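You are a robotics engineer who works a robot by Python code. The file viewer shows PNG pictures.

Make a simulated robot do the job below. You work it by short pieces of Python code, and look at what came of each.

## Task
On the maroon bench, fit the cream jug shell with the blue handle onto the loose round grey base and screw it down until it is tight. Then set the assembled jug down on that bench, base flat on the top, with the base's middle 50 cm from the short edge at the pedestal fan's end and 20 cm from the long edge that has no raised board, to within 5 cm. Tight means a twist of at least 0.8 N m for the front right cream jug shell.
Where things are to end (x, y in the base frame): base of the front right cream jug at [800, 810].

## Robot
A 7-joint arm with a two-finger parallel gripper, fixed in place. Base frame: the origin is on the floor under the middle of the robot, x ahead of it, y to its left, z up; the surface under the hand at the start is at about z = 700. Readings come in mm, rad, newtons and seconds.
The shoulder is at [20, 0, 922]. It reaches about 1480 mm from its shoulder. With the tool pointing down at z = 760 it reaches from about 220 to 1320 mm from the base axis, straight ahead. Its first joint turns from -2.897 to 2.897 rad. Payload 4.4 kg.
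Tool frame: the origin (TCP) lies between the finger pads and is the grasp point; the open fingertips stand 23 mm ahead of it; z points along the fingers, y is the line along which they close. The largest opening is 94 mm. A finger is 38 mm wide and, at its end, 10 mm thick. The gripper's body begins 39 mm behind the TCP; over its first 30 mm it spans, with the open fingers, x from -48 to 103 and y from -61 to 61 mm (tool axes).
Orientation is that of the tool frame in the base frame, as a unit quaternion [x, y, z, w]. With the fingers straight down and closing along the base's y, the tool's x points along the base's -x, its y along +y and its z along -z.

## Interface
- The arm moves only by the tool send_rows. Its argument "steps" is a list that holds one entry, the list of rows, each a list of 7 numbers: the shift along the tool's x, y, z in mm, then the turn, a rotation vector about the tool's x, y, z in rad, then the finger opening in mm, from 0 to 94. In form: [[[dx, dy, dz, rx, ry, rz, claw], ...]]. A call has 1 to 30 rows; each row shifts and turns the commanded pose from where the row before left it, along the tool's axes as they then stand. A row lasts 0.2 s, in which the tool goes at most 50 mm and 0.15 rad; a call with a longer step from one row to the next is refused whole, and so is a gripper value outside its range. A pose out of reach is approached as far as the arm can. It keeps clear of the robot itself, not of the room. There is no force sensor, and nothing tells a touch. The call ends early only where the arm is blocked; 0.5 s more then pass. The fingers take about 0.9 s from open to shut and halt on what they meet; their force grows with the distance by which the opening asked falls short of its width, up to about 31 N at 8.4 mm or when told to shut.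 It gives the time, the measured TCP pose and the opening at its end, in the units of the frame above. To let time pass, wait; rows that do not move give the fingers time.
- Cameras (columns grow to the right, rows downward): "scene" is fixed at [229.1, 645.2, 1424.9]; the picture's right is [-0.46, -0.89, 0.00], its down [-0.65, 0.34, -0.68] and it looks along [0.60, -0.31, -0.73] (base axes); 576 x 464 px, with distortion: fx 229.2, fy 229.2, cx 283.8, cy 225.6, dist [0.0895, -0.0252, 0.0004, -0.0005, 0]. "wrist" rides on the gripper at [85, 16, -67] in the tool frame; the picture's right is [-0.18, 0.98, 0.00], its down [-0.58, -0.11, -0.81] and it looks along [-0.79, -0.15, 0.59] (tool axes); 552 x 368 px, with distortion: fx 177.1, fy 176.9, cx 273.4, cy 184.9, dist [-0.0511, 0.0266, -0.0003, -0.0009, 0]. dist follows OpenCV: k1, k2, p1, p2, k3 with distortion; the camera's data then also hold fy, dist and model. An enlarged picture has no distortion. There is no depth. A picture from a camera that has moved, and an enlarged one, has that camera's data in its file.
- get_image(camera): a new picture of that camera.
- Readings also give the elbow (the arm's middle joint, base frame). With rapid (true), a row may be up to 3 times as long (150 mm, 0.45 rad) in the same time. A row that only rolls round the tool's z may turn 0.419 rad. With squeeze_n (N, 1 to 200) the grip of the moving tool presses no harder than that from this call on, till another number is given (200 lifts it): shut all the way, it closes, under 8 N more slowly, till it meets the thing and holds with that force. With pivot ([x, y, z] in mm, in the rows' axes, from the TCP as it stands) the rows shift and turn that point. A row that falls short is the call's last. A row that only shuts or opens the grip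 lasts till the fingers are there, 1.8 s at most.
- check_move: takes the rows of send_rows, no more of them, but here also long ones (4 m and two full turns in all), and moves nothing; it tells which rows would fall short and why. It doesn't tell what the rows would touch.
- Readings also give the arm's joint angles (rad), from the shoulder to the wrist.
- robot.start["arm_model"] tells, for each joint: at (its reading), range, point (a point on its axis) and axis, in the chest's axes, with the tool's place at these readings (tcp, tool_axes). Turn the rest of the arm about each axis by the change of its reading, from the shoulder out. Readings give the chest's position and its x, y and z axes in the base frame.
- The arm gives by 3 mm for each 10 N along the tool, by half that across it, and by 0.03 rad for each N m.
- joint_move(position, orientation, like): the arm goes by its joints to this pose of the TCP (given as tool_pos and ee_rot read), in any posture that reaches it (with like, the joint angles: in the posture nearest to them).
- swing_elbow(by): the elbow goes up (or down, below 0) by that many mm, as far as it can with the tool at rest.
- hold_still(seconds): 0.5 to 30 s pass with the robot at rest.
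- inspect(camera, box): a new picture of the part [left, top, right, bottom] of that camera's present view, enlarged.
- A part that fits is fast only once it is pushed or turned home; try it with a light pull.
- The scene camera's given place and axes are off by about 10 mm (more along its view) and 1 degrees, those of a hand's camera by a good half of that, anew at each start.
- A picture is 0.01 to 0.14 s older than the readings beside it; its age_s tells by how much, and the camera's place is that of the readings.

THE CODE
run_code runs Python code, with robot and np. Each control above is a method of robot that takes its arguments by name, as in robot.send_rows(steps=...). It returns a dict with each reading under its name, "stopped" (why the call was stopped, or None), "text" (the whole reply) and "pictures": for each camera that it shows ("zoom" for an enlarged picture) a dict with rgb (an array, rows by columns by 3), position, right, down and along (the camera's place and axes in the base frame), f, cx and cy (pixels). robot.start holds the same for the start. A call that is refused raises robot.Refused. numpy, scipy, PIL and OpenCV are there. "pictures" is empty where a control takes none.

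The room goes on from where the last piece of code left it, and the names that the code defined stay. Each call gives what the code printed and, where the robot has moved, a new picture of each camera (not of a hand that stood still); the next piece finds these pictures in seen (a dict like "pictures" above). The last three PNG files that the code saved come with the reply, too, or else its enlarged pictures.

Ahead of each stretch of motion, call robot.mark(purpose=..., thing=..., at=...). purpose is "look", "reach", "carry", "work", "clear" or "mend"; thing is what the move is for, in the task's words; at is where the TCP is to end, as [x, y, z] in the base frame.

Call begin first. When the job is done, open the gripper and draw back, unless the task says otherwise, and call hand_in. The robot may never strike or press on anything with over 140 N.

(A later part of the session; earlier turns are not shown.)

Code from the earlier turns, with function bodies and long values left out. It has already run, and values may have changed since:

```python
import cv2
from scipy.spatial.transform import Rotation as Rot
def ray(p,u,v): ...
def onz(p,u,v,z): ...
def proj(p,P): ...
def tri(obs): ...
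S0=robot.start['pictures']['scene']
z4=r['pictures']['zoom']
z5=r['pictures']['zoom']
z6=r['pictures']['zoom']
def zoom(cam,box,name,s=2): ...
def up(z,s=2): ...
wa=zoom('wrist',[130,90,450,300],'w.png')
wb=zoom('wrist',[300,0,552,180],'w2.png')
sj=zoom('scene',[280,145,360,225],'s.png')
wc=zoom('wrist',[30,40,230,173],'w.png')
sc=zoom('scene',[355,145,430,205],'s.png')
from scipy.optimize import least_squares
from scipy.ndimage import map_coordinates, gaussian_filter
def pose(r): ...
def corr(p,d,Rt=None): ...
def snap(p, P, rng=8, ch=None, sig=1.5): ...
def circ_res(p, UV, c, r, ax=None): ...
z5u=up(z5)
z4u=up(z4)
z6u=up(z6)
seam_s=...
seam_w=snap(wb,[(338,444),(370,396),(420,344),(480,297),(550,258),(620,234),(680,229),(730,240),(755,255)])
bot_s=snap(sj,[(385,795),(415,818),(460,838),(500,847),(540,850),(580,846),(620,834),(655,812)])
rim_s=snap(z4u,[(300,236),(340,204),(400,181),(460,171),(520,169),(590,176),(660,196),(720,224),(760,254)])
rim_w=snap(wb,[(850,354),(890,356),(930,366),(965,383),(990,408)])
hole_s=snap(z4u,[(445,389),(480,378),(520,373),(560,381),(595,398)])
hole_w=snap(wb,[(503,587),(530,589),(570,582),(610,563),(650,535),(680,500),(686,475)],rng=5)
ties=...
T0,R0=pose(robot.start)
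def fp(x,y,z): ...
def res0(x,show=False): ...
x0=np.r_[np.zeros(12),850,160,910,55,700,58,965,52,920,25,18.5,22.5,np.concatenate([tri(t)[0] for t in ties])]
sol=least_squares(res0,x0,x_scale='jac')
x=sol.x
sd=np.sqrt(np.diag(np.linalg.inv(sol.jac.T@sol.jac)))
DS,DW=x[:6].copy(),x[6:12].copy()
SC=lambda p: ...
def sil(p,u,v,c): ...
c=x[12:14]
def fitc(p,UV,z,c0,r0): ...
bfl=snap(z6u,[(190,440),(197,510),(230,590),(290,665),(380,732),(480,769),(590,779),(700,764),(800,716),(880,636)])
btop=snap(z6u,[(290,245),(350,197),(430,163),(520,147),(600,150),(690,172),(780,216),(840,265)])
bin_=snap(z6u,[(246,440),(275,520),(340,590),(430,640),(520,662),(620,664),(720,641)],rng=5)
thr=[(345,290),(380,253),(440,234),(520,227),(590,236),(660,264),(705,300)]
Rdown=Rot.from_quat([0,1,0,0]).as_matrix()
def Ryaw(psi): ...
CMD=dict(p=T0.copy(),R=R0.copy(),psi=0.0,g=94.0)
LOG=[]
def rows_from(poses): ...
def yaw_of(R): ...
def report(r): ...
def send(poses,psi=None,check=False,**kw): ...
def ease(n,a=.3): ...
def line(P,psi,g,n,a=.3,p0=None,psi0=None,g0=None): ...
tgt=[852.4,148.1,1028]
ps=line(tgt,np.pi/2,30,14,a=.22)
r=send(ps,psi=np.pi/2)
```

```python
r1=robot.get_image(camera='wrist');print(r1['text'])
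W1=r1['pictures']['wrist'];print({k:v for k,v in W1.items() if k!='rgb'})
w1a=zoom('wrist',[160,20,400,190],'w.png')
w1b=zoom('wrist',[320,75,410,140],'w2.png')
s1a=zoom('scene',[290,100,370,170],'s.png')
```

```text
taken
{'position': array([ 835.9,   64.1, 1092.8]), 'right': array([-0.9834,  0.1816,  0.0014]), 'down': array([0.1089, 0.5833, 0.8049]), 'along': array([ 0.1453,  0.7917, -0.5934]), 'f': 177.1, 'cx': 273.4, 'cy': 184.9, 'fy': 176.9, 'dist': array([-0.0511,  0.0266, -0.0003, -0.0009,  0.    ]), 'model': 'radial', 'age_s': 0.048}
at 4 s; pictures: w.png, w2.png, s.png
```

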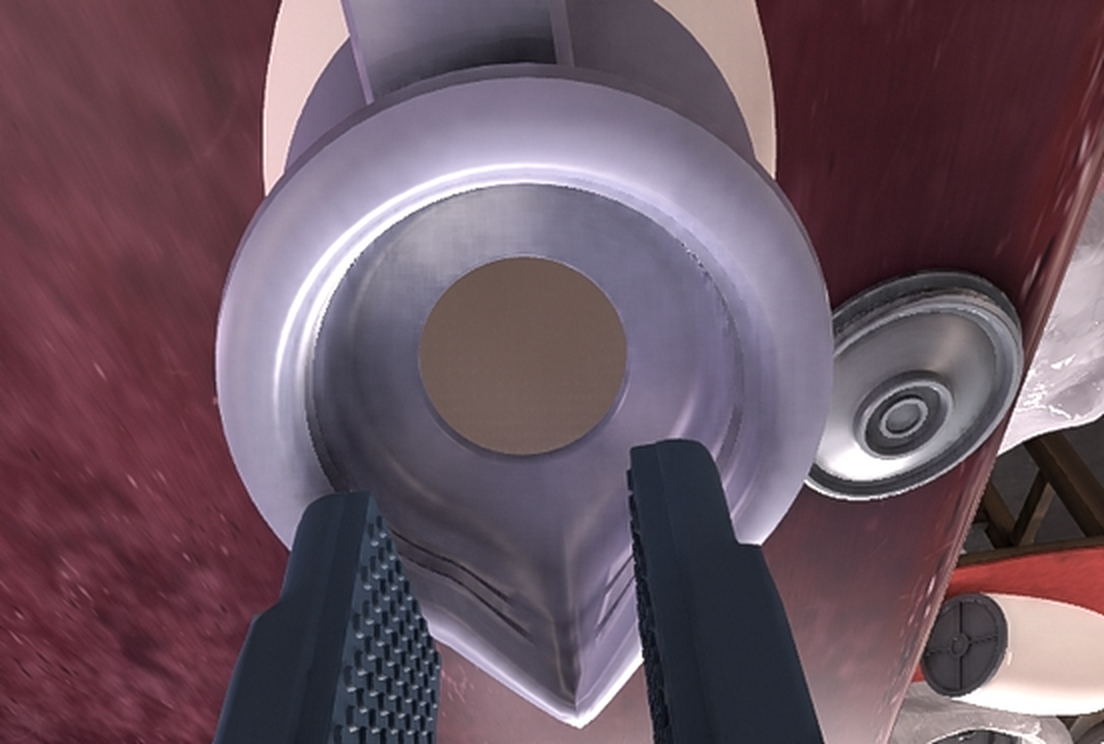

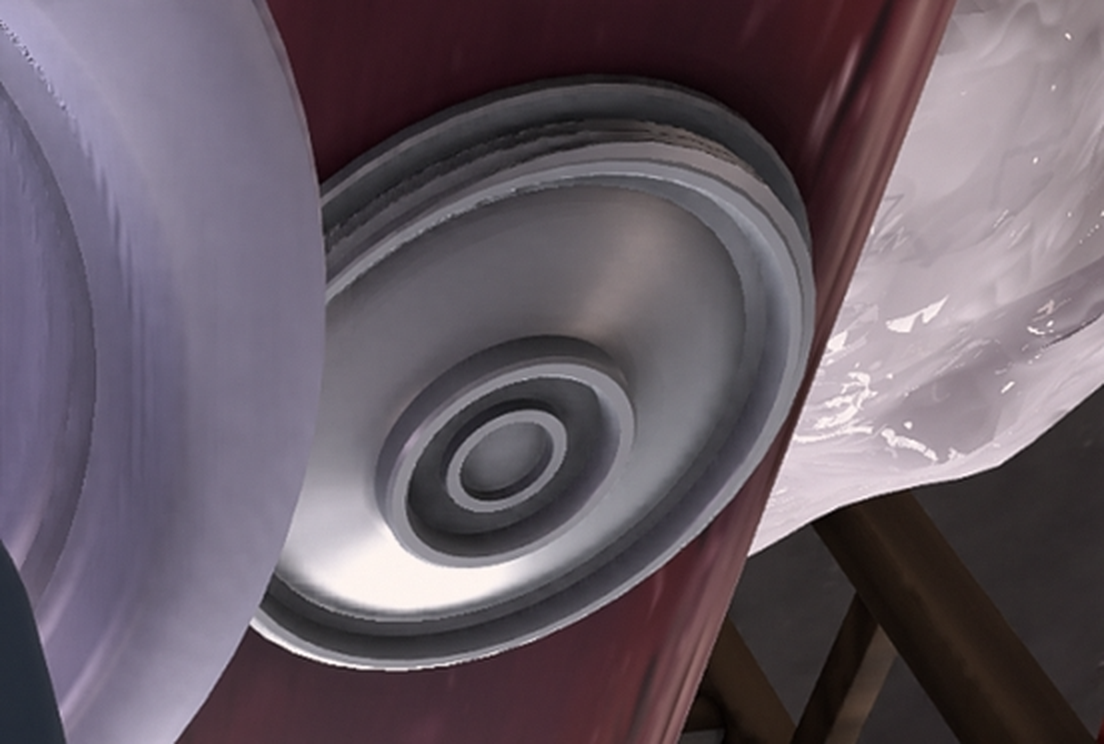

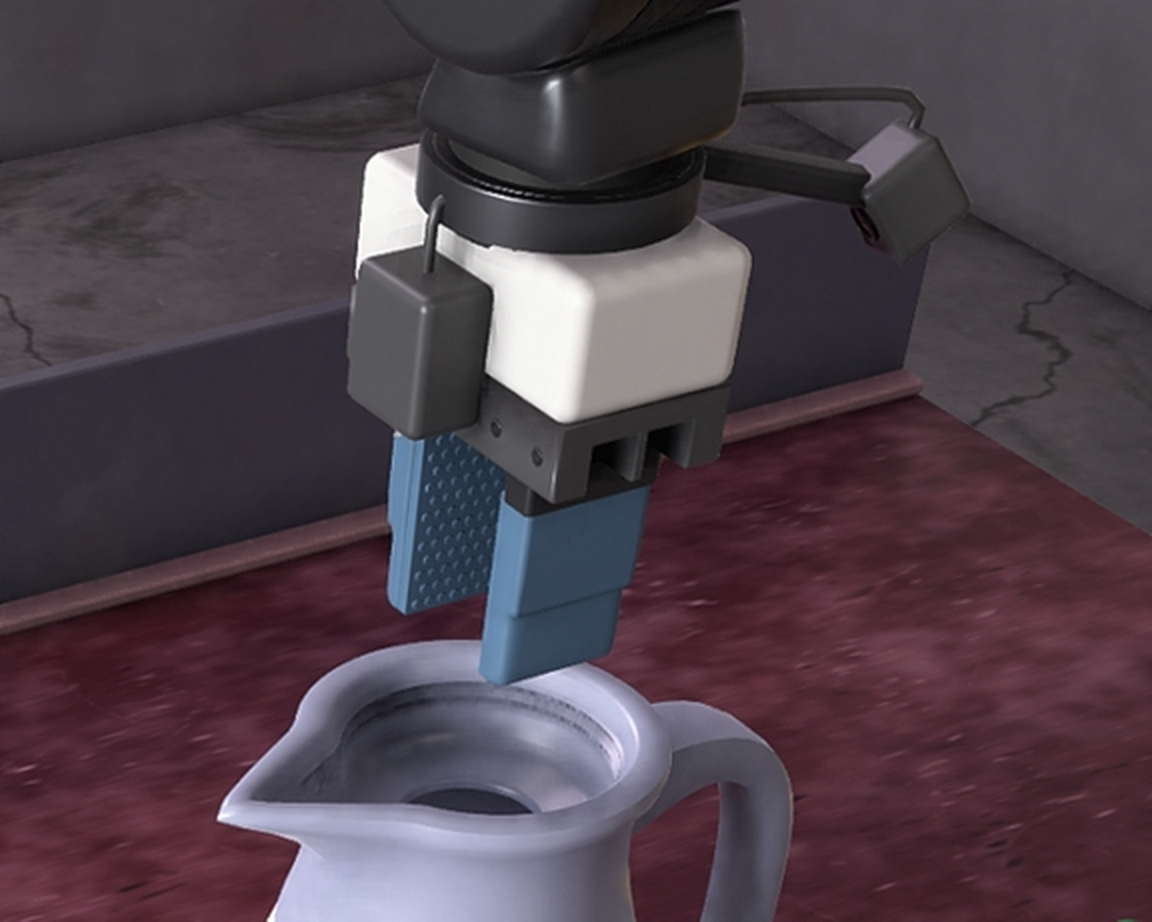

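```python
T1,R1=pose(LOG[-1])
bfl_w=snap(w1b,[(330,178),(400,132),(480,97),(560,78),(640,78),(710,98),(765,142),(800,200)],rng=6)
btop_w=snap(w1b,[(262,637),(320,661),(400,671),(480,659),(560,630),(640,584),(710,524)],rng=6)
rim_w1=snap(w1a,[(280,535),(240,470),(217,380),(222,290),(250,220),(790,205),(822,280),(832,360),(824,440),(795,505)],rng=5)
rim_w1=np.r_[snap(w1a,[(280,535),(240,470),(217,380),(222,290),(250,220)],rng=5),snap(w1a,[(790,205),(822,280),(832,360),(824,440),(795,505)],rng=5)]
hole_w1=snap(w1a,[(419,350),(430,305),(465,270),(520,256),(575,269),(612,305),(627,350)],rng=5)
inn_w1=snap(w1a,[(325,470),(310,390),(320,315),(360,252),(430,203),(520,184),(610,197),(680,240),(725,300),(745,380)],rng=4)
ring_s=snap(z6u,[(500,375),(520,337),(568,321),(617,337),(637,378),(615,414),(568,429),(520,413)],rng=4)
ring_w=snap(w1b,[(446,475),(470,431),(520,409),(558,420),(566,447),(545,488),(495,511),(457,501)],rng=4)
def res1(y,show=False):
    x=y[:39];ds,dw=x[:6],x[6:12];cx,cy,zs,rs,zt,rb,zr,rr,zh,rh,fw,fz=x[12:24]
    bx,by,rf,zb,rt,zc,rc,zi,ri=y[39:48];d1=y[48:54];d0=y[54:60]
    S=lambda p:corr(p,ds);Wv=lambda p:corr(corr(p,dw,R1),d1);W=lambda p:corr(corr(p,dw,R0),d0)
    o={}
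    o['pr']=np.r_[ds[:3]/8,ds[3:]/.012,dw[:3]/5,dw[3:]/.008,(zt-700)/4,(fw-18.5)/.7,(fz-22.5)/.7,d1[:3]/.5,d1[3:]/.002,d0[:3]/.5,d0[3:]/.002]
    o['fs']=(proj(S(z5u),[fp(-fw,57,fz),fp(fw,57,fz),fp(-fw,-47,fz),fp(fw,-47,fz)])-[(183,637),(310,720),(581,522),(712,600)]).ravel()/4
    f1=lambda *a:T1+R1@np.array(a)
    o['fs1']=(proj(S(s1a),[f1(-fw,15,fz),f1(fw,25,fz),f1(-fw,-15,fz),f1(-fw,-25,fz)])-[(480,675),(611,653),(408,614),(387,601)]).ravel()/4
    o['fw']=(proj(corr(wa,dw,R0),[fp(fw,47,fz),fp(-fw,47,fz),fp(fw,-47,fz),fp(-fw,-47,fz)])-[(768,90),(735,252),(217,180),(303,306)]).ravel()/3
    o['ss']=circ_res(S(z4u),seam_s,[cx,cy,zs],rs)/1.5;o['sw']=circ_res(W(wb),seam_w[:-2],[cx,cy,zs],rs)/1.5
    o['b']=circ_res(S(sj),bot_s,[cx,cy,zt+1],rb)/3
    o['rs']=circ_res(S(z4u),rim_s,[cx,cy,zr+1.5],rr-1)/6;o['rw1']=circ_res(Wv(w1a),rim_w1,[cx,cy,zr],rr)/3
    o['hs']=circ_res(S(z4u),hole_s[1:],[cx,cy,zh],rh)/4;o['hw']=circ_res(W(wb),hole_w,[cx,cy,zh],rh)/4
    o['hw1']=circ_res(Wv(w1a),hole_w1,[cx,cy,zh],rh)/3
    o['iw1']=circ_res(Wv(w1a),inn_w1,[cx,cy,zi],ri)/3
    o['bf']=np.r_[circ_res(S(z6u),bfl,[bx,by,zt+.5],rf)/3,circ_res(Wv(w1b),bfl_w,[bx,by,zt+.5],rf)/3]
    o['bt']=np.r_[circ_res(S(z6u),btop,[bx,by,zb],rt)/3,circ_res(Wv(w1b),btop_w,[bx,by,zb],rt)/3]
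    o['bc']=np.r_[circ_res(S(z6u),ring_s,[bx,by,zc],rc)/2,circ_res(Wv(w1b),ring_w,[bx,by,zc],rc)/2]
    l=[]
    for i,(a,b) in enumerate(ties):
        X=x[24+3*i:27+3*i];l+=list((proj(S(a[0]),X)[0]-a[1:])/3)+list((proj(W(b[0]),X)[0]-b[1:])/3)
        if i<4:l.append((X[2]-zt-3)/2)
        else:l+=list((proj(Wv(w1a),X)[0]-(580,727))/3)
    o['t']=np.array(l)
    if show:
        for k,v in o.items():print(k,v.round(1))
    return np.concatenate(list(o.values()))
y0=np.r_[x,678,329,62.5,718,59,722,11,966,38,np.zeros(12)]
sol=least_squares(res1,y0,x_scale='jac',loss='soft_l1');y=sol.x;res1(y,True)
sd=np.sqrt(np.diag(np.linalg.inv(sol.jac.T@sol.jac)))
print(y[:12].round(3));print(sd[:12].round(3));print(y[12:24].round(1));print(sd[12:24].round(1));print(y[24:39].reshape(-1,3).round(1));print(y[39:48].round(1),sd[39:48].round(1))
DS,DW=y[:6].copy(),y[6:12].copy()
```

```text
pr [-0.6  0.4  0.8 -0.5  0.1 -0.5 -1.4 -0.4  0.4 -1.  -0.1 -1.3  0.6  0.1  0.1  0.4 -0.7  0.4 -0.1 -0.1  0.1  0.1  0.7  0.1  0.2 -0.1  0.3]
fs [-0.2 -0.8 -0.8 -0.3  0.5 -0.7  0.3 -0.5]
fs1 [-1.9 -1.2 -1.   0.4  0.6  1.7  0.9  1. ]
fw [-0.6  0.2 -0.9  0.4  0.5 -0.9  1.  -0. ]
ss [ 0.2 -0.2 -0.2 -0.1  0.1 -0.   0.2  0.3  0.2  0.2  0.1]
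sw [-0.6 -0.2 -0.1  0.  -0.1  0.1  0.1]
b [ 0.5  0.2  0.1  0.  -0.1 -0.1 -0.2 -0.3]
rs [-0.4 -0.2 -0.1 -0.1 -0.  -0.  -0.1 -0.2 -0.3]
rw1 [-0.2  0.   0.4  0.2 -0.5 -0.6  0.2  0.7  0.4  0. ]
hs [0.4 0.3 0.3 0.2]
hw [-1.4 -0.1  0.1  0.2  0.1 -0.2 -0.3]
hw1 [-0.7 -0.2  0.3  0.5  0.5  0.  -0.4]
iw1 [-0.7  2.2  1.  -0.1 -0.2 -0.   0.  -0.2 -0.3 -0.4]
bf [-0.6  0.1 -0.4 -0.6 -0.6 -0.5 -0.6 -0.5  2.4  1.5 -0.2 -0.4 -0.1  2.1  2.3  1.5 -0.1 -1.5]
bt [ 0.1  0.8  0.5 -0.1 -0.1 -0.1 -0.  -1.3 -0.1  0.3  0.1  0.1  0.1 -0.1 -0.4]
bc [ 0.5 -0.1 -0.2 -0.4 -0.4  0.1  0.2  0.1 -0.1 -0.1 -0.2 -0.2 -0.1  0.4  0.5  0.1]
t [-0.4 -0.2 -0.3 -0.1 -0.2  0.4  0.   0.3 -0.   0.2  0.   0.2 -0.   0.2  0.1 -0.2  0.2 -0.2  0.2  0.1 -0.1 -0.1 -0.3 -0.3  0.4  0.6]
[-4.524  3.171  6.521 -0.006  0.001 -0.007 -6.961 -2.23   1.848 -0.008 -0.001 -0.011]
[3.559 2.472 3.6   0.002 0.004 0.002 0.613 0.483 0.9   0.003 0.004 0.003]
[850.2 149.3 909.9  53.4 702.4  63.6 971.9  52.6 943.9  20.4  18.5  22.6]
[0.6 0.6 1.  0.3 2.  1.1 1.1 0.5 1.1 0.4 0.3 0.7]
[[ 785.9 -348.8  704.9]
 [ 803.7 -505.4  705.8]
 [ 959.7 -490.7  705.5]
 [ 942.3 -335.2  705.7]
 [ 849.7  236.4  971.6]]
[675.2 328.3  63.  718.8  58.4 728.2  11.4 966.6  38.8] [1.1 1.3 0.4 2.3 0.9 1.9 0.1 1.4 0.4]
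at 4 s; pictures: none, as the robot has not moved
```

```python
tgt=[851.0,149.0,983.0]
robot.mark(purpose='reach',thing='cream jug shell',at=tgt)
ps=line(tgt,np.pi/2,30,6,a=.4)
r=send(ps)
if r['stopped'] is None and abs(r['tool_pos'][2]-tgt[2])<3:
    P=CMD['p'];R=CMD['R']
    r=send([(P,R,g) for g in (40,48,56,66,66,66)])
print(robot.get_image(camera='wrist')['text'])
w2a=zoom('wrist',[130,60,430,260],'w.png')
s2a=zoom('scene',[290,115,370,185],'s.png')
```

```text
t 5.1 stop None pos [848.7 150.3 981.6] dpos [-2.3  1.3 -1.4] drot [-0.0014  0.0042  0.0028] g 29.8 q [-0.18, 0.272, 0.319, 1.639, -0.003, 0.915, -1.391]
t 12.1 stop None pos [848.8 150.2 981.6] dpos [-2.2  1.2 -1.4] drot [-0.0014  0.0042  0.0028] g 57.0 q [-0.178, 0.272, 0.319, 1.639, -0.003, 0.915, -1.393]
taken
at 13 s; pictures: scene, wrist, w.png, s.png
```

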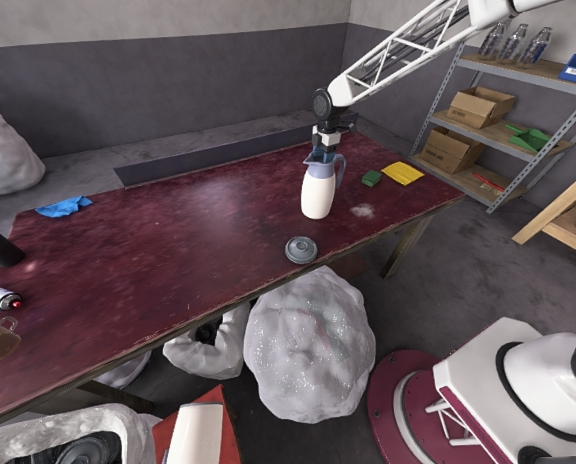

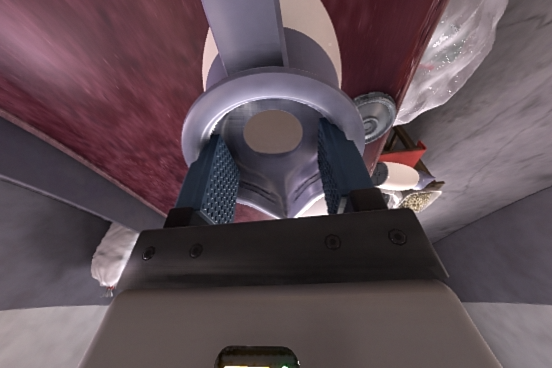

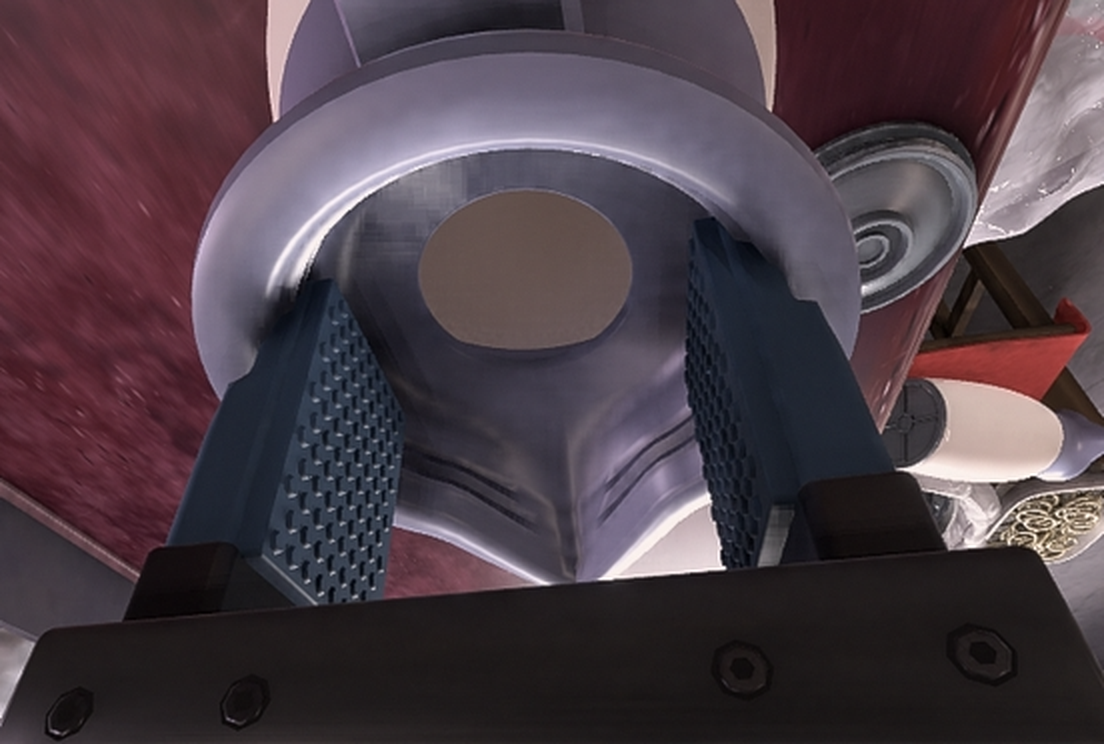

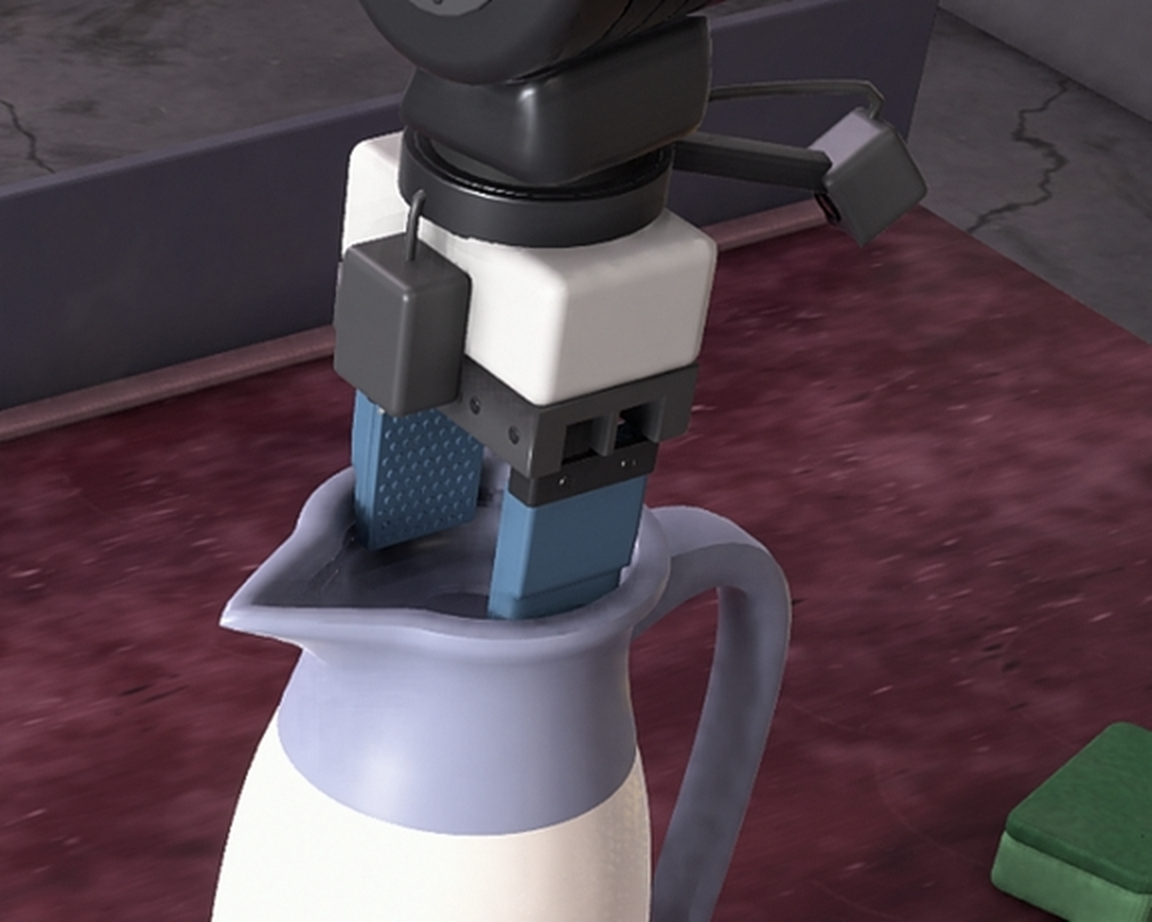

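```python
T2,R2=pose(LOG[-1])
tgt=[851.0,149.0,1028.0]
robot.mark(purpose='carry',thing='cream jug shell',at=tgt)
r=send(line(tgt,np.pi/2,76,7,a=.45,g0=76))
w3a=zoom('wrist',[130,60,430,260],'w.png')
s3a=zoom('scene',[270,120,380,230],'s.png')
```

```text
t 15.1 stop None pos [ 849.2  149.7 1027.5] dpos [-1.8  0.7 -0.5] drot [0.     0.0057 0.0028] g 57.2 q [-0.178, 0.248, 0.295, 1.625, -0.002, 0.977, -1.393]
at 16 s; pictures: scene, wrist, w.png, s.png
```

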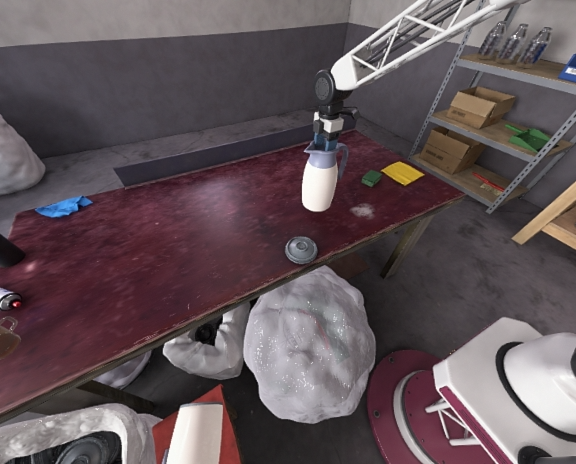

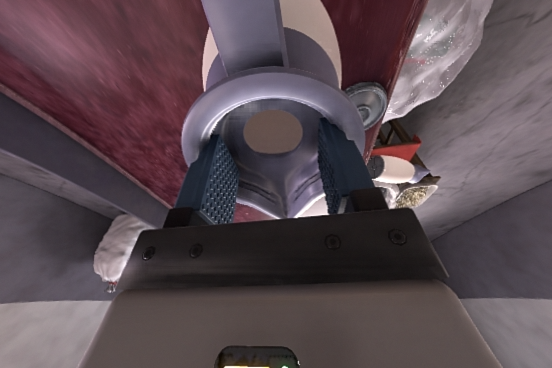

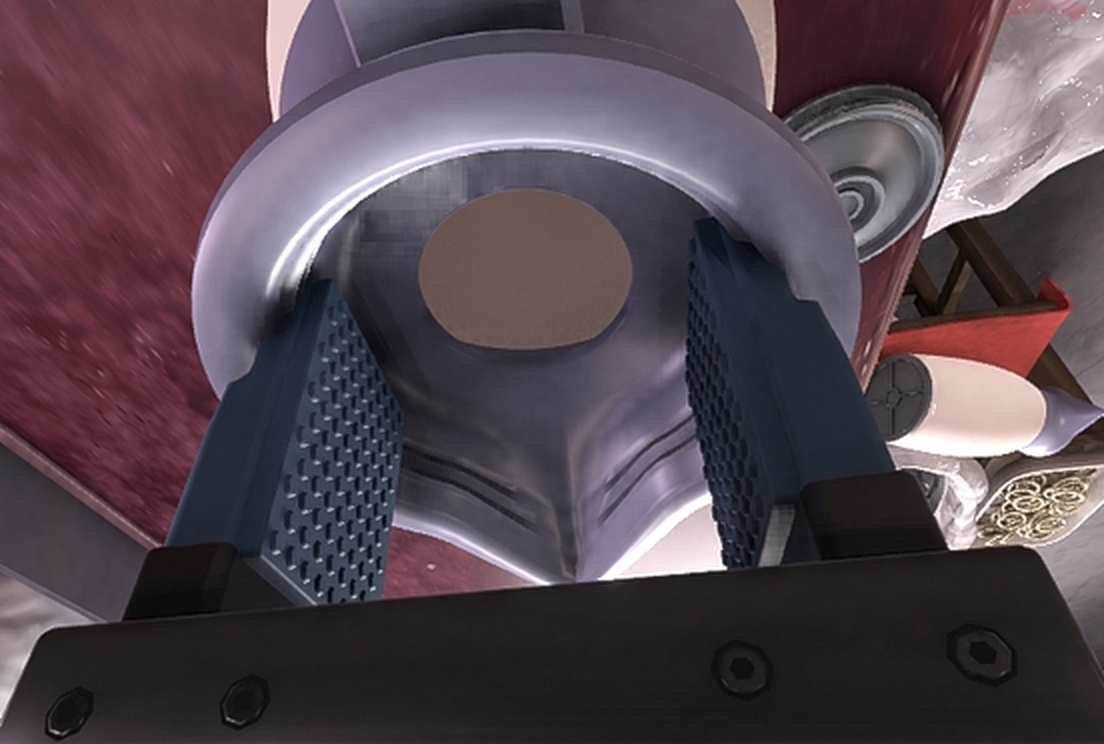

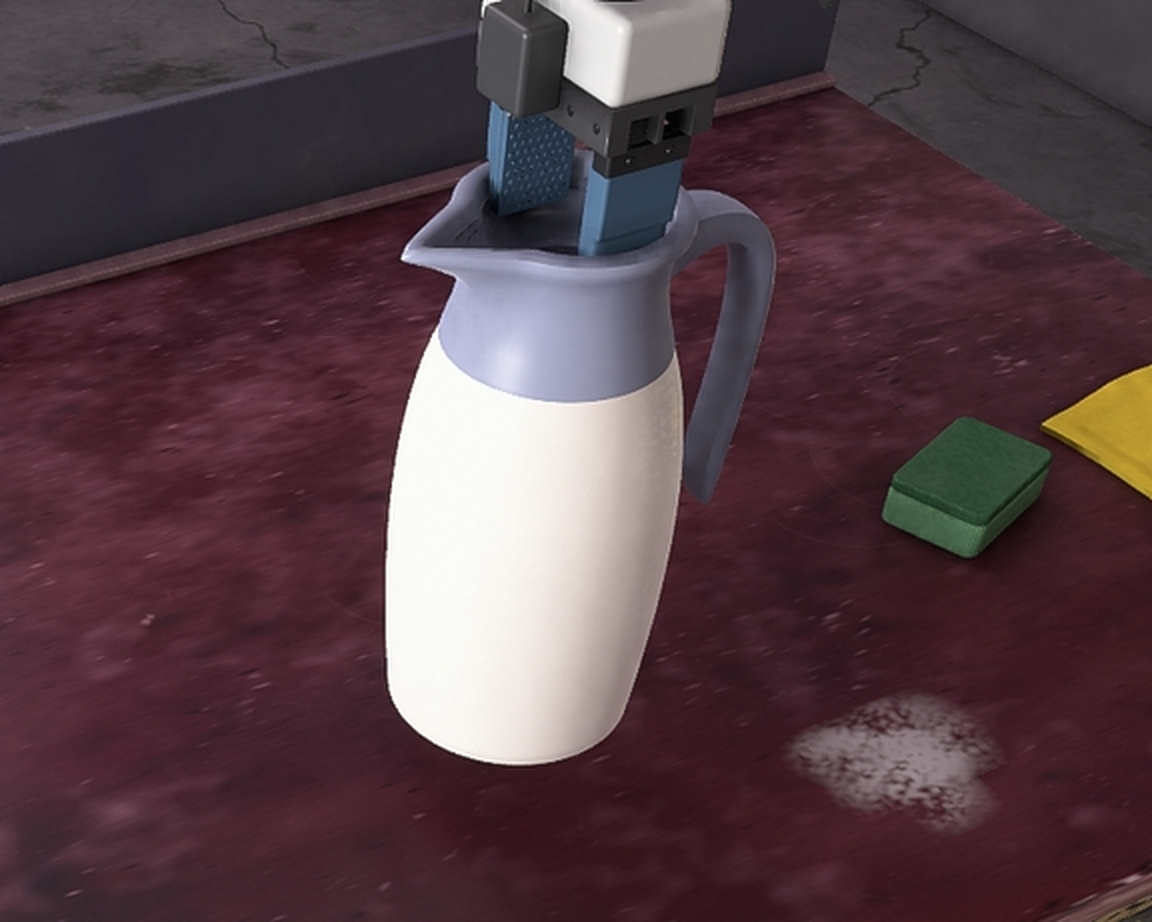

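```python
T3,R3=pose(LOG[-1])
def cream_contour(p,seedbox=None):
    im=p['rgb'].astype(float);g=gaussian_filter(im[...,1],1.0)
    m=(g>150).astype(np.uint8)
    n,lab,st,_=cv2.connectedComponentsWithStats(m);k=1+np.argmax(st[1:,4])
    cs,_=cv2.findContours((lab==k).astype(np.uint8),cv2.RETR_EXTERNAL,cv2.CHAIN_APPROX_NONE)
    return max(cs,key=len)[:,0].astype(float)
def bottom_pts(p,ul,ur,n=12):
    C=cream_contour(p);out=[]
    for u in np.linspace(ul,ur,n):
        q=C[np.abs(C[:,0]-round(u))<.5];out.append(q[q[:,1].argmax()])
    return snap(p,out,rng=4)
b0=bottom_pts(sj,385,660);b3=bottom_pts(s3a,402,612)
print(fitc(SC(sj),b0,703.4,(850,149),63),fitc(SC(s3a),b3,703.4+T3[2]-T2[2],(850,149),63))
def fitc2(p,UV,z,c0,r):
    s=least_squares(lambda a:circ_res(p,UV,[a[0],a[1],z],r),[*c0]);return s.x.round(1),np.std(s.fun).round(2)
print(fitc2(SC(sj),b0,703.4,(850,149),63.3),fitc2(SC(s3a),b3,703.4+T3[2]-T2[2],(850,149),63.3))
print(T2,T3,R3[:,2]*(T2[2]-703)+T3)
# jug profile for silhouette fits
C0=cream_contour(sj)
prof=np.array([sil(SC(sj),u,v,y[12:14])+(u,) for u,v in C0[::25] if 400<v<770 and (u<400 or u>670)]);print(prof)
```

```text
(array([867.4, 150. ,  72.9]), np.float64(18.77)) (array([852.3, 151.1,  64.1]), np.float64(5.33))
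(array([855.3, 149.8]), np.float64(19.85)) (array([851.5, 151.4]), np.float64(5.34))
[848.8 150.2 981.6] [ 849.2  149.7 1027.5] [847.62377814 149.69777055 748.9044589 ]
[[ 66.1 855.9 382. ]
 [ 67.1 844.8 377. ]
 [ 67.8 833.6 373. ]
 [ 68.2 822.2 370. ]
 [ 68.6 810.6 367. ]
 [ 68.6 798.8 365. ]
 [ 68.2 786.8 364. ]
 [ 67.8 774.5 363. ]
 [ 67.4 762.1 362. ]
 [ 66.7 749.5 362. ]
 [ 65.5 736.6 363. ]
 [ 64.6 723.5 363. ]
 [ 63.4 710.1 364. ]
 [ 61.8 696.6 366. ]
 [ 58.5 682.8 372. ]
 [ 46.4 796.2 671. ]
 [ 45.8 807.9 674. ]
 [ 44.8 819.3 676. ]
 [ 45.  830.8 681. ]
 [ 43.9 840.  682. ]
 [ 42.7 850.8 683. ]
 [ 41.4 861.5 684. ]
 [ 39.5 871.8 683. ]]
at 16 s; pictures: none, as the robot has not moved
```

```python
def cream_contour(p,th=85):
    im=p['rgb'].astype(float);g=gaussian_filter(im[...,1],1.0)
    m=(g>th).astype(np.uint8)
    n,lab,st,_=cv2.connectedComponentsWithStats(m);k=1+np.argmax(st[1:,4])
    cs,_=cv2.findContours((lab==k).astype(np.uint8),cv2.RETR_EXTERNAL,cv2.CHAIN_APPROX_NONE)
    return max(cs,key=len)[:,0].astype(float)
b0=bottom_pts(sj,385,660);b3=bottom_pts(s3a,402,612)
print(fitc(SC(sj),b0,703.4,(850,149),63),fitc(SC(s3a),b3,703.4+T3[2]-T2[2],(850,149),63))
print(fitc2(SC(sj),b0,703.4,(850,149),63.3),fitc2(SC(s3a),b3,703.4+T3[2]-T2[2],(850,149),63.3))
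C0=cream_contour(sj)
prof=np.array([sil(SC(sj),u,v,y[12:14])+(u,) for u,v in C0[::30] if 520<v<770 and (u<400 or u>670)]);print(prof)
```

```text
(array([849.5, 149.2,  63.2]), np.float64(0.09)) (array([848.4, 150. ,  63. ]), np.float64(0.09))
(array([849.6, 149.1]), np.float64(0.11)) (array([848.7, 149.8]), np.float64(0.14))
[[ 68.9 804.5 365. ]
 [ 68.8 790.1 363. ]
 [ 68.3 775.5 362. ]
 [ 67.7 760.6 361. ]
 [ 66.8 745.3 361. ]
 [ 65.4 729.8 362. ]
 [ 64.1 713.9 363. ]
 [ 62.2 697.7 365. ]
 [ 58.4 681.2 372. ]
 [ 65.1 718.2 689. ]
 [ 66.5 734.5 699. ]
 [ 67.5 750.4 708. ]
 [ 68.5 765.8 717. ]
 [ 69.2 780.8 725. ]
 [ 69.4 795.4 732. ]
 [ 69.3 809.6 738. ]
 [ 68.8 823.4 743. ]]
at 16 s; pictures: none, as the robot has not moved
```

```python
BX,BY=y[39:41]
tgt=np.array([BX+1,BY-.5,1016.0])
n=17;s=ease(n,.24);p0=CMD['p'].copy();ps=[]
for k in s:
    P=p0+(tgt-p0)*k;P[2]=p0[2]+(tgt[2]-p0[2])*np.clip((k-.7)/.3,0,1)**2
    ps.append((P,Ryaw(np.pi/2+(3.33-np.pi/2)*k),76))
print(np.abs(np.array(rows_from(ps))).max(0));send(ps,check=True)
robot.mark(purpose='carry',thing='cream jug shell onto the grey base',at=tgt.tolist())
r=send(ps,psi=3.33);print(r['text'])
s4a=zoom('scene',[255,195,345,275],'s.png')
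w4a=zoom('wrist',[130,0,430,200],'w.png')
```

```text
[19.33798 10.92354  3.21244  0.       0.       0.13616 76.     ]
every row is in reach
t 22.1 stop None pos [ 674.9  326.8 1014.5] dpos [-1.3 -1.  -1.5] drot [-0.002  -0.0002  0.002 ] g 57.6 q [-0.464, 0.084, 0.353, 1.812, -0.002, 0.894, -2.864]
t: 22.1
tool_pos: [674.9, 326.8, 1014.5]
ee_rot: [0.995, 0.095, 0.0, 0.001]
gripper_width: 57.6
joint angles: [-0.464, 0.084, 0.353, 1.812, -0.002, 0.894, -2.864]
elbow: [214.2, 98.5, 1543.9]
joints allow a turn about the tool's z of: [5.76, 0.0]
chest position: [0.5, -0.3, 923.4]
chest axes: [[1.0, 0.0, 0.0], [0.0, 1.0, 0.0], [0.0, 0.0, 1.0]]
at 23 s; pictures: scene, wrist, s.png, w.png
```

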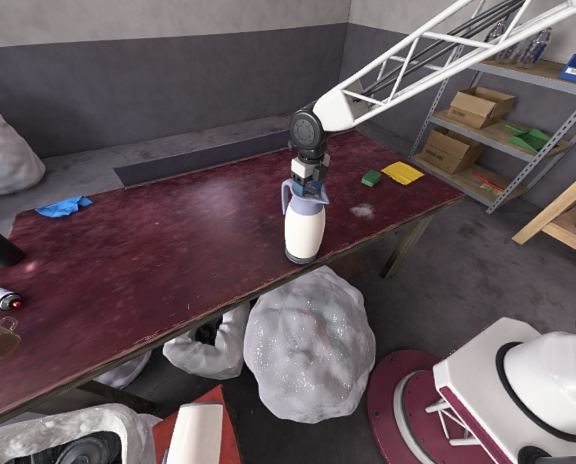

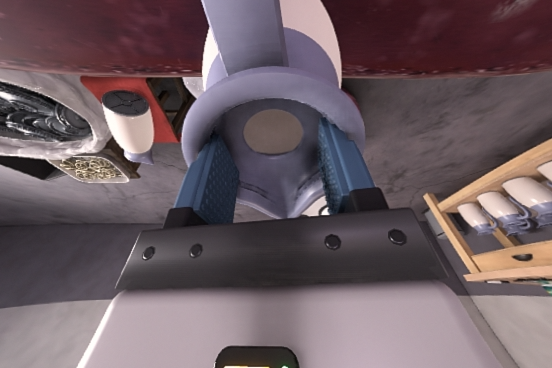

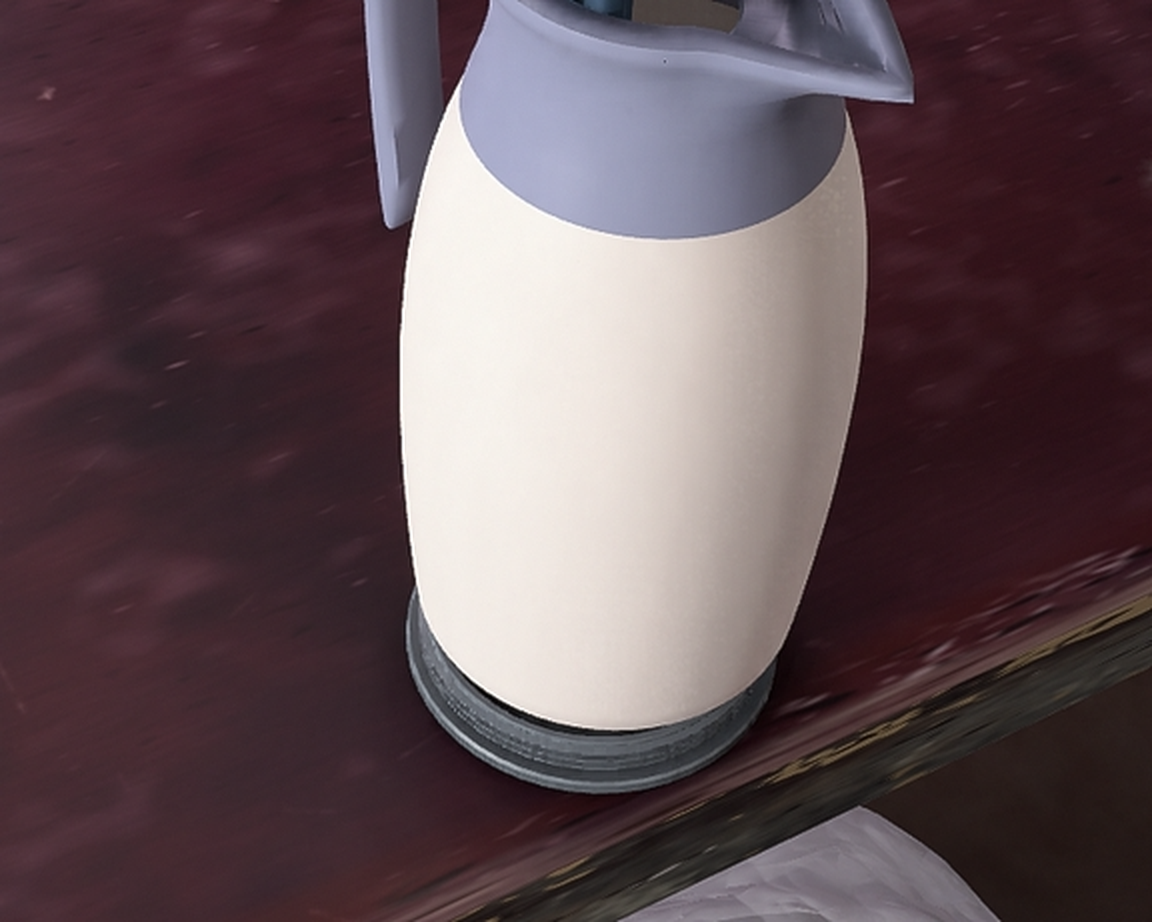

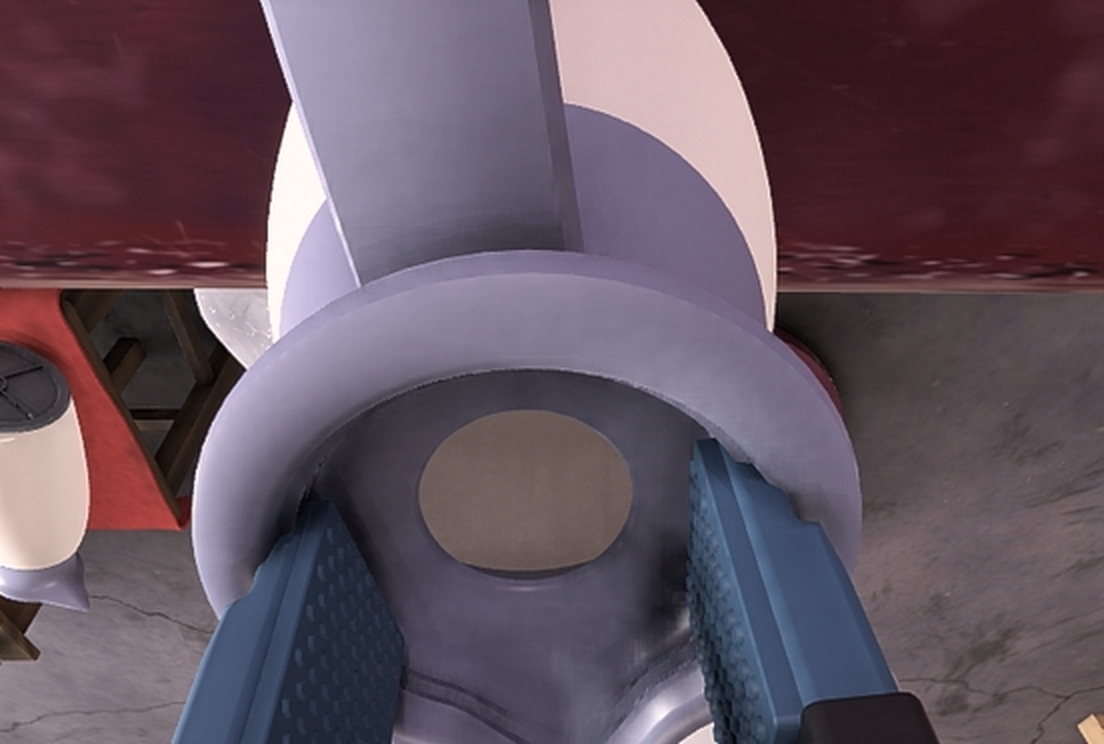

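```python
T4,R4=pose(LOG[-1])
BOX=[278,230,326,270]
s4b=zoom('scene',BOX,'s.png')
C=cream_contour(s4a)
def edge_on_circle(p,c,r,ths,rng=6,sig=1.5):
    # ths: angles (deg) from the direction toward the camera
    a0=np.arctan2(*(np.array(p['position'])[:2]-np.array(c)[:2])[::-1]);th=a0+np.radians(ths)
    P=np.array(c)+r*np.c_[np.cos(th),np.sin(th),0*th]
    return snap(p,proj(p,P),rng=rng,sig=sig)
ths=np.linspace(-65,65,15)
zb=703.4+T4[2]-T2[2]
e=edge_on_circle(SC(s4b),[675,327,zb],63.2,ths,rng=20)
print('shell',zb,fitc(SC(s4b),e,zb,(675,328),63),fitc2(SC(s4b),e,zb,(675,328),63.2))
e=edge_on_circle(SC(s4b),[BX,BY,702.9],63,np.linspace(-85,50,15),rng=8)
print('flange',fitc(SC(s4b),e,702.9,(675,328),63),fitc2(SC(s4b),e,702.9,(675,328),63))
e=edge_on_circle(SC(z6u),[BX,BY,702.9],63,np.linspace(-85,50,15),rng=8)
print('flange0',fitc(SC(z6u),e,702.9,(675,328),63),fitc2(SC(z6u),e,702.9,(675,328),63))
print('ring',fitc(SC(z6u),ring_s,728.2,(675,328),11))
```

```text
shell 736.3000000000001 (array([675. , 325.1,  63.2]), np.float64(0.28)) (array([675. , 325.1]), np.float64(0.28))
flange (array([674.6, 329.9,  61.8]), np.float64(1.91)) (array([675.5, 328.7]), np.float64(2.61))
flange0 (array([674.7, 329.3,  62.3]), np.float64(1.65)) (array([675.2, 328.6]), np.float64(1.93))
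ring (array([675.2, 328.2,  11.4]), np.float64(0.23))
at 25 s; pictures: s.png
```

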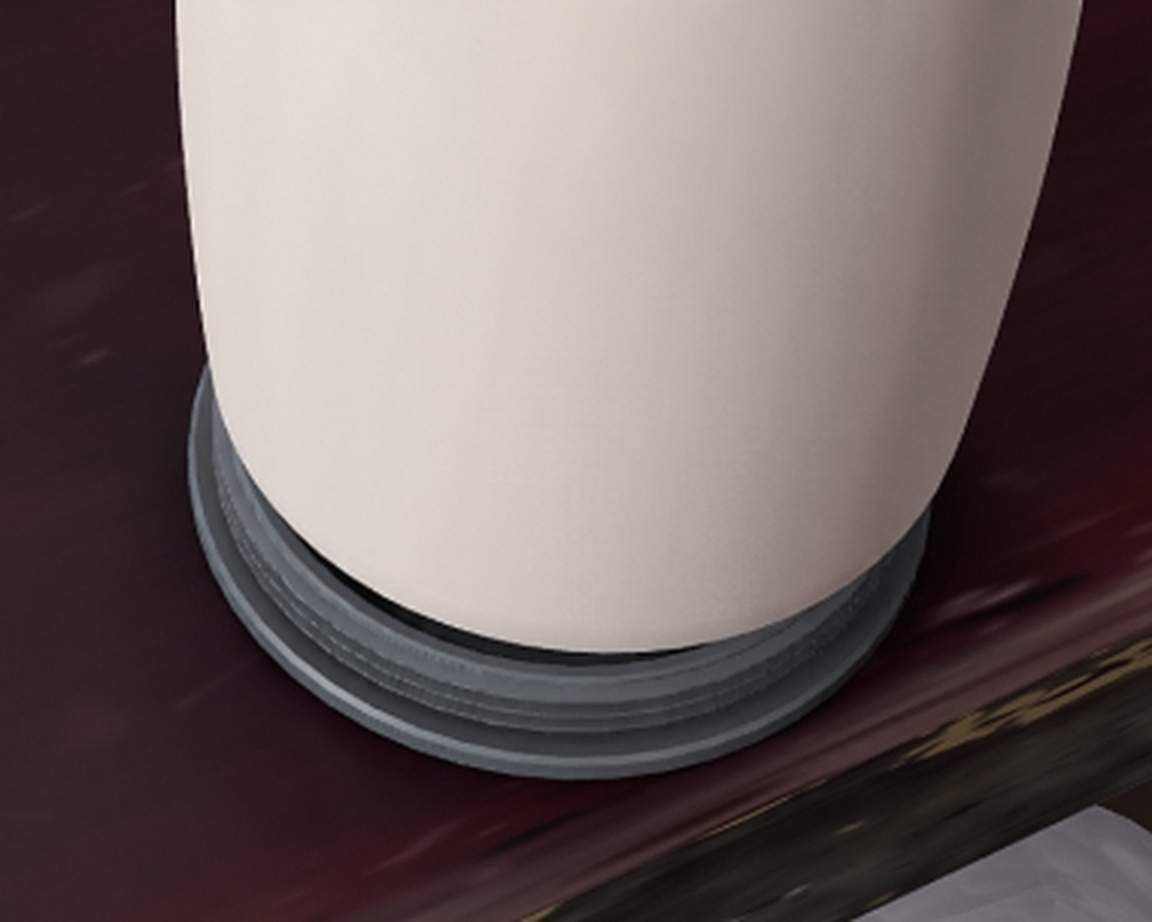

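```python
tgt=CMD['p']+[0.2,3.2,0];tgt[2]=1001.0
robot.mark(purpose='carry',thing='cream jug shell onto the grey base',at=tgt.tolist())
r=send(line(tgt,3.33,76,5,a=.45))
def measure(name='s.png',zb=None):
    T,R=pose(LOG[-1]);p=zoom('scene',BOX,name)
    if zb is None: zb=703.4+T[2]-T2[2]
    e=edge_on_circle(SC(p),[675.2,328,zb],63.2,np.linspace(-65,65,15),rng=25)
    print('shell z',round(zb,1),fitc(SC(p),e,zb,(675,328),63),fitc2(SC(p),e,zb,(675,328),63.2))
    return p
s5=measure()
```

```text
t 26.6 stop None pos [676.2 331.9 999.6] dpos [-0.2  0.9 -1.4] drot [-0.0022  0.0018 -0.0002] g 57.6 q [-0.469, 0.094, 0.363, 1.812, -0.002, 0.873, -2.857]
shell z 721.4 (array([674.9, 329.1,  63.2]), np.float64(0.41)) (array([674.9, 329.1]), np.float64(0.41))
at 27 s; pictures: scene, wrist, s.png
```

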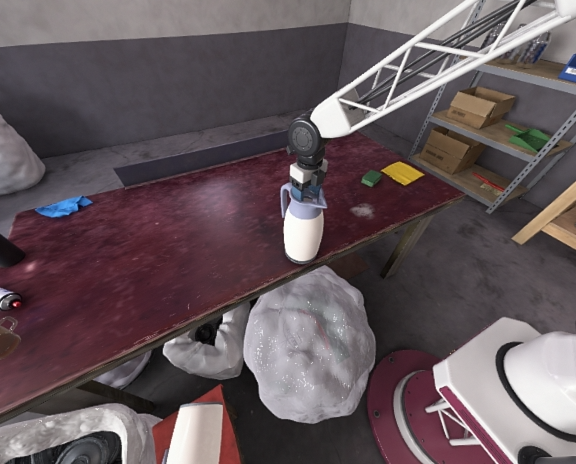

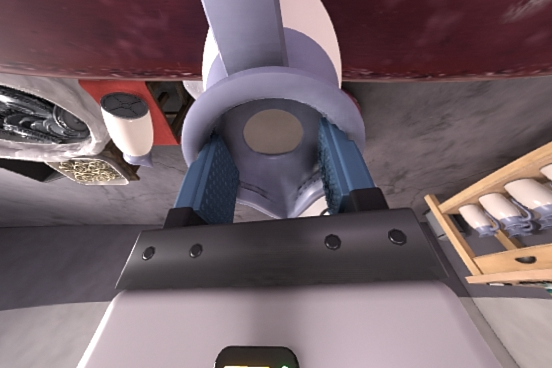

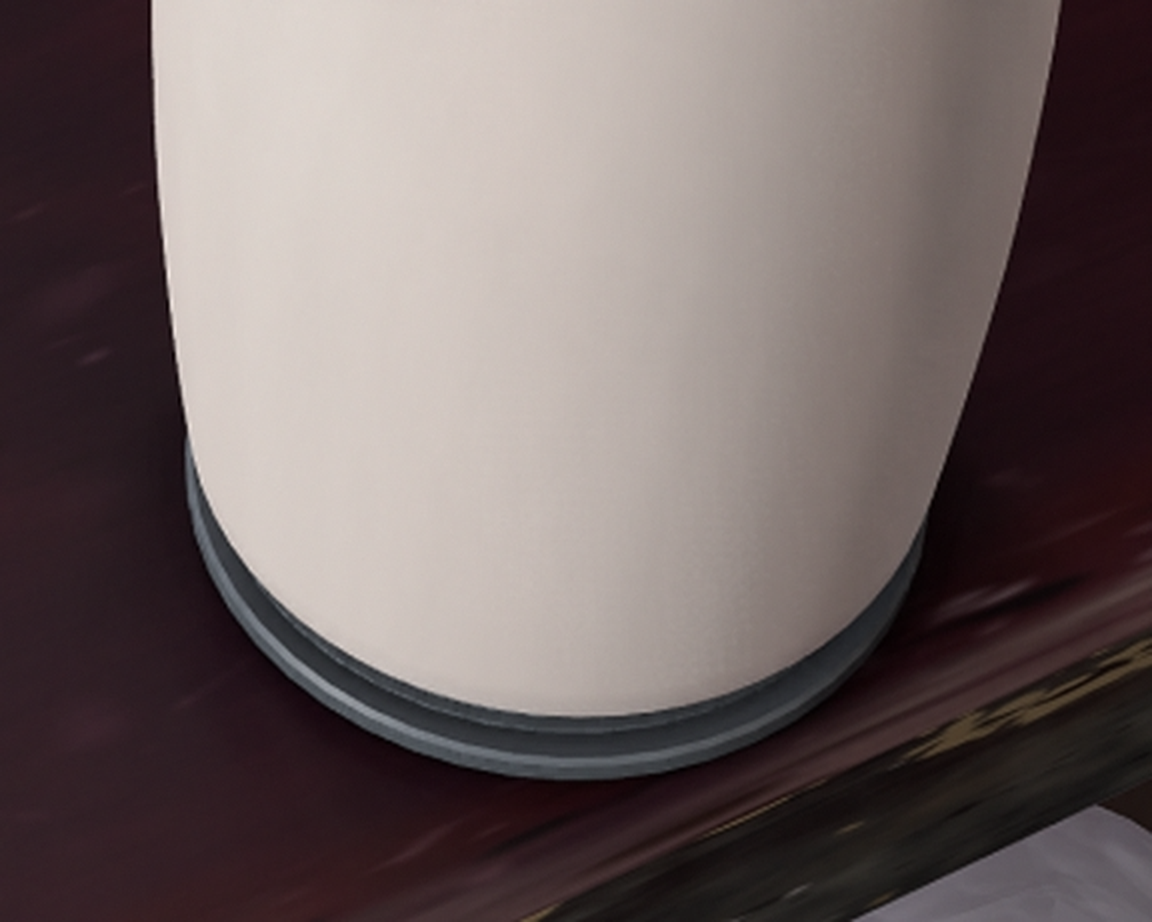

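```python
tgt=CMD['p']+[0.1,-0.5,0];tgt[2]=992.0
robot.mark(purpose='work',thing='fit the cream jug shell onto the grey base',at=tgt.tolist())
r=send(line(tgt,3.33,76,6,a=.3))
s6=measure()
w6=zoom('wrist',[130,60,430,260],'w.png')
```

```text
t 28.4 stop None pos [675.3 331.8 998.7] dpos [-1.2  1.3  6.7] drot [ 0.      0.     -0.0002] g 57.6 q [-0.468, 0.094, 0.365, 1.812, 0.0, 0.871, -2.861]
shell z 720.5 (array([675.6, 328.6,  63.2]), np.float64(0.2)) (array([675.5, 328.6]), np.float64(0.21))
at 30 s; pictures: scene, wrist, s.png, w.png
```

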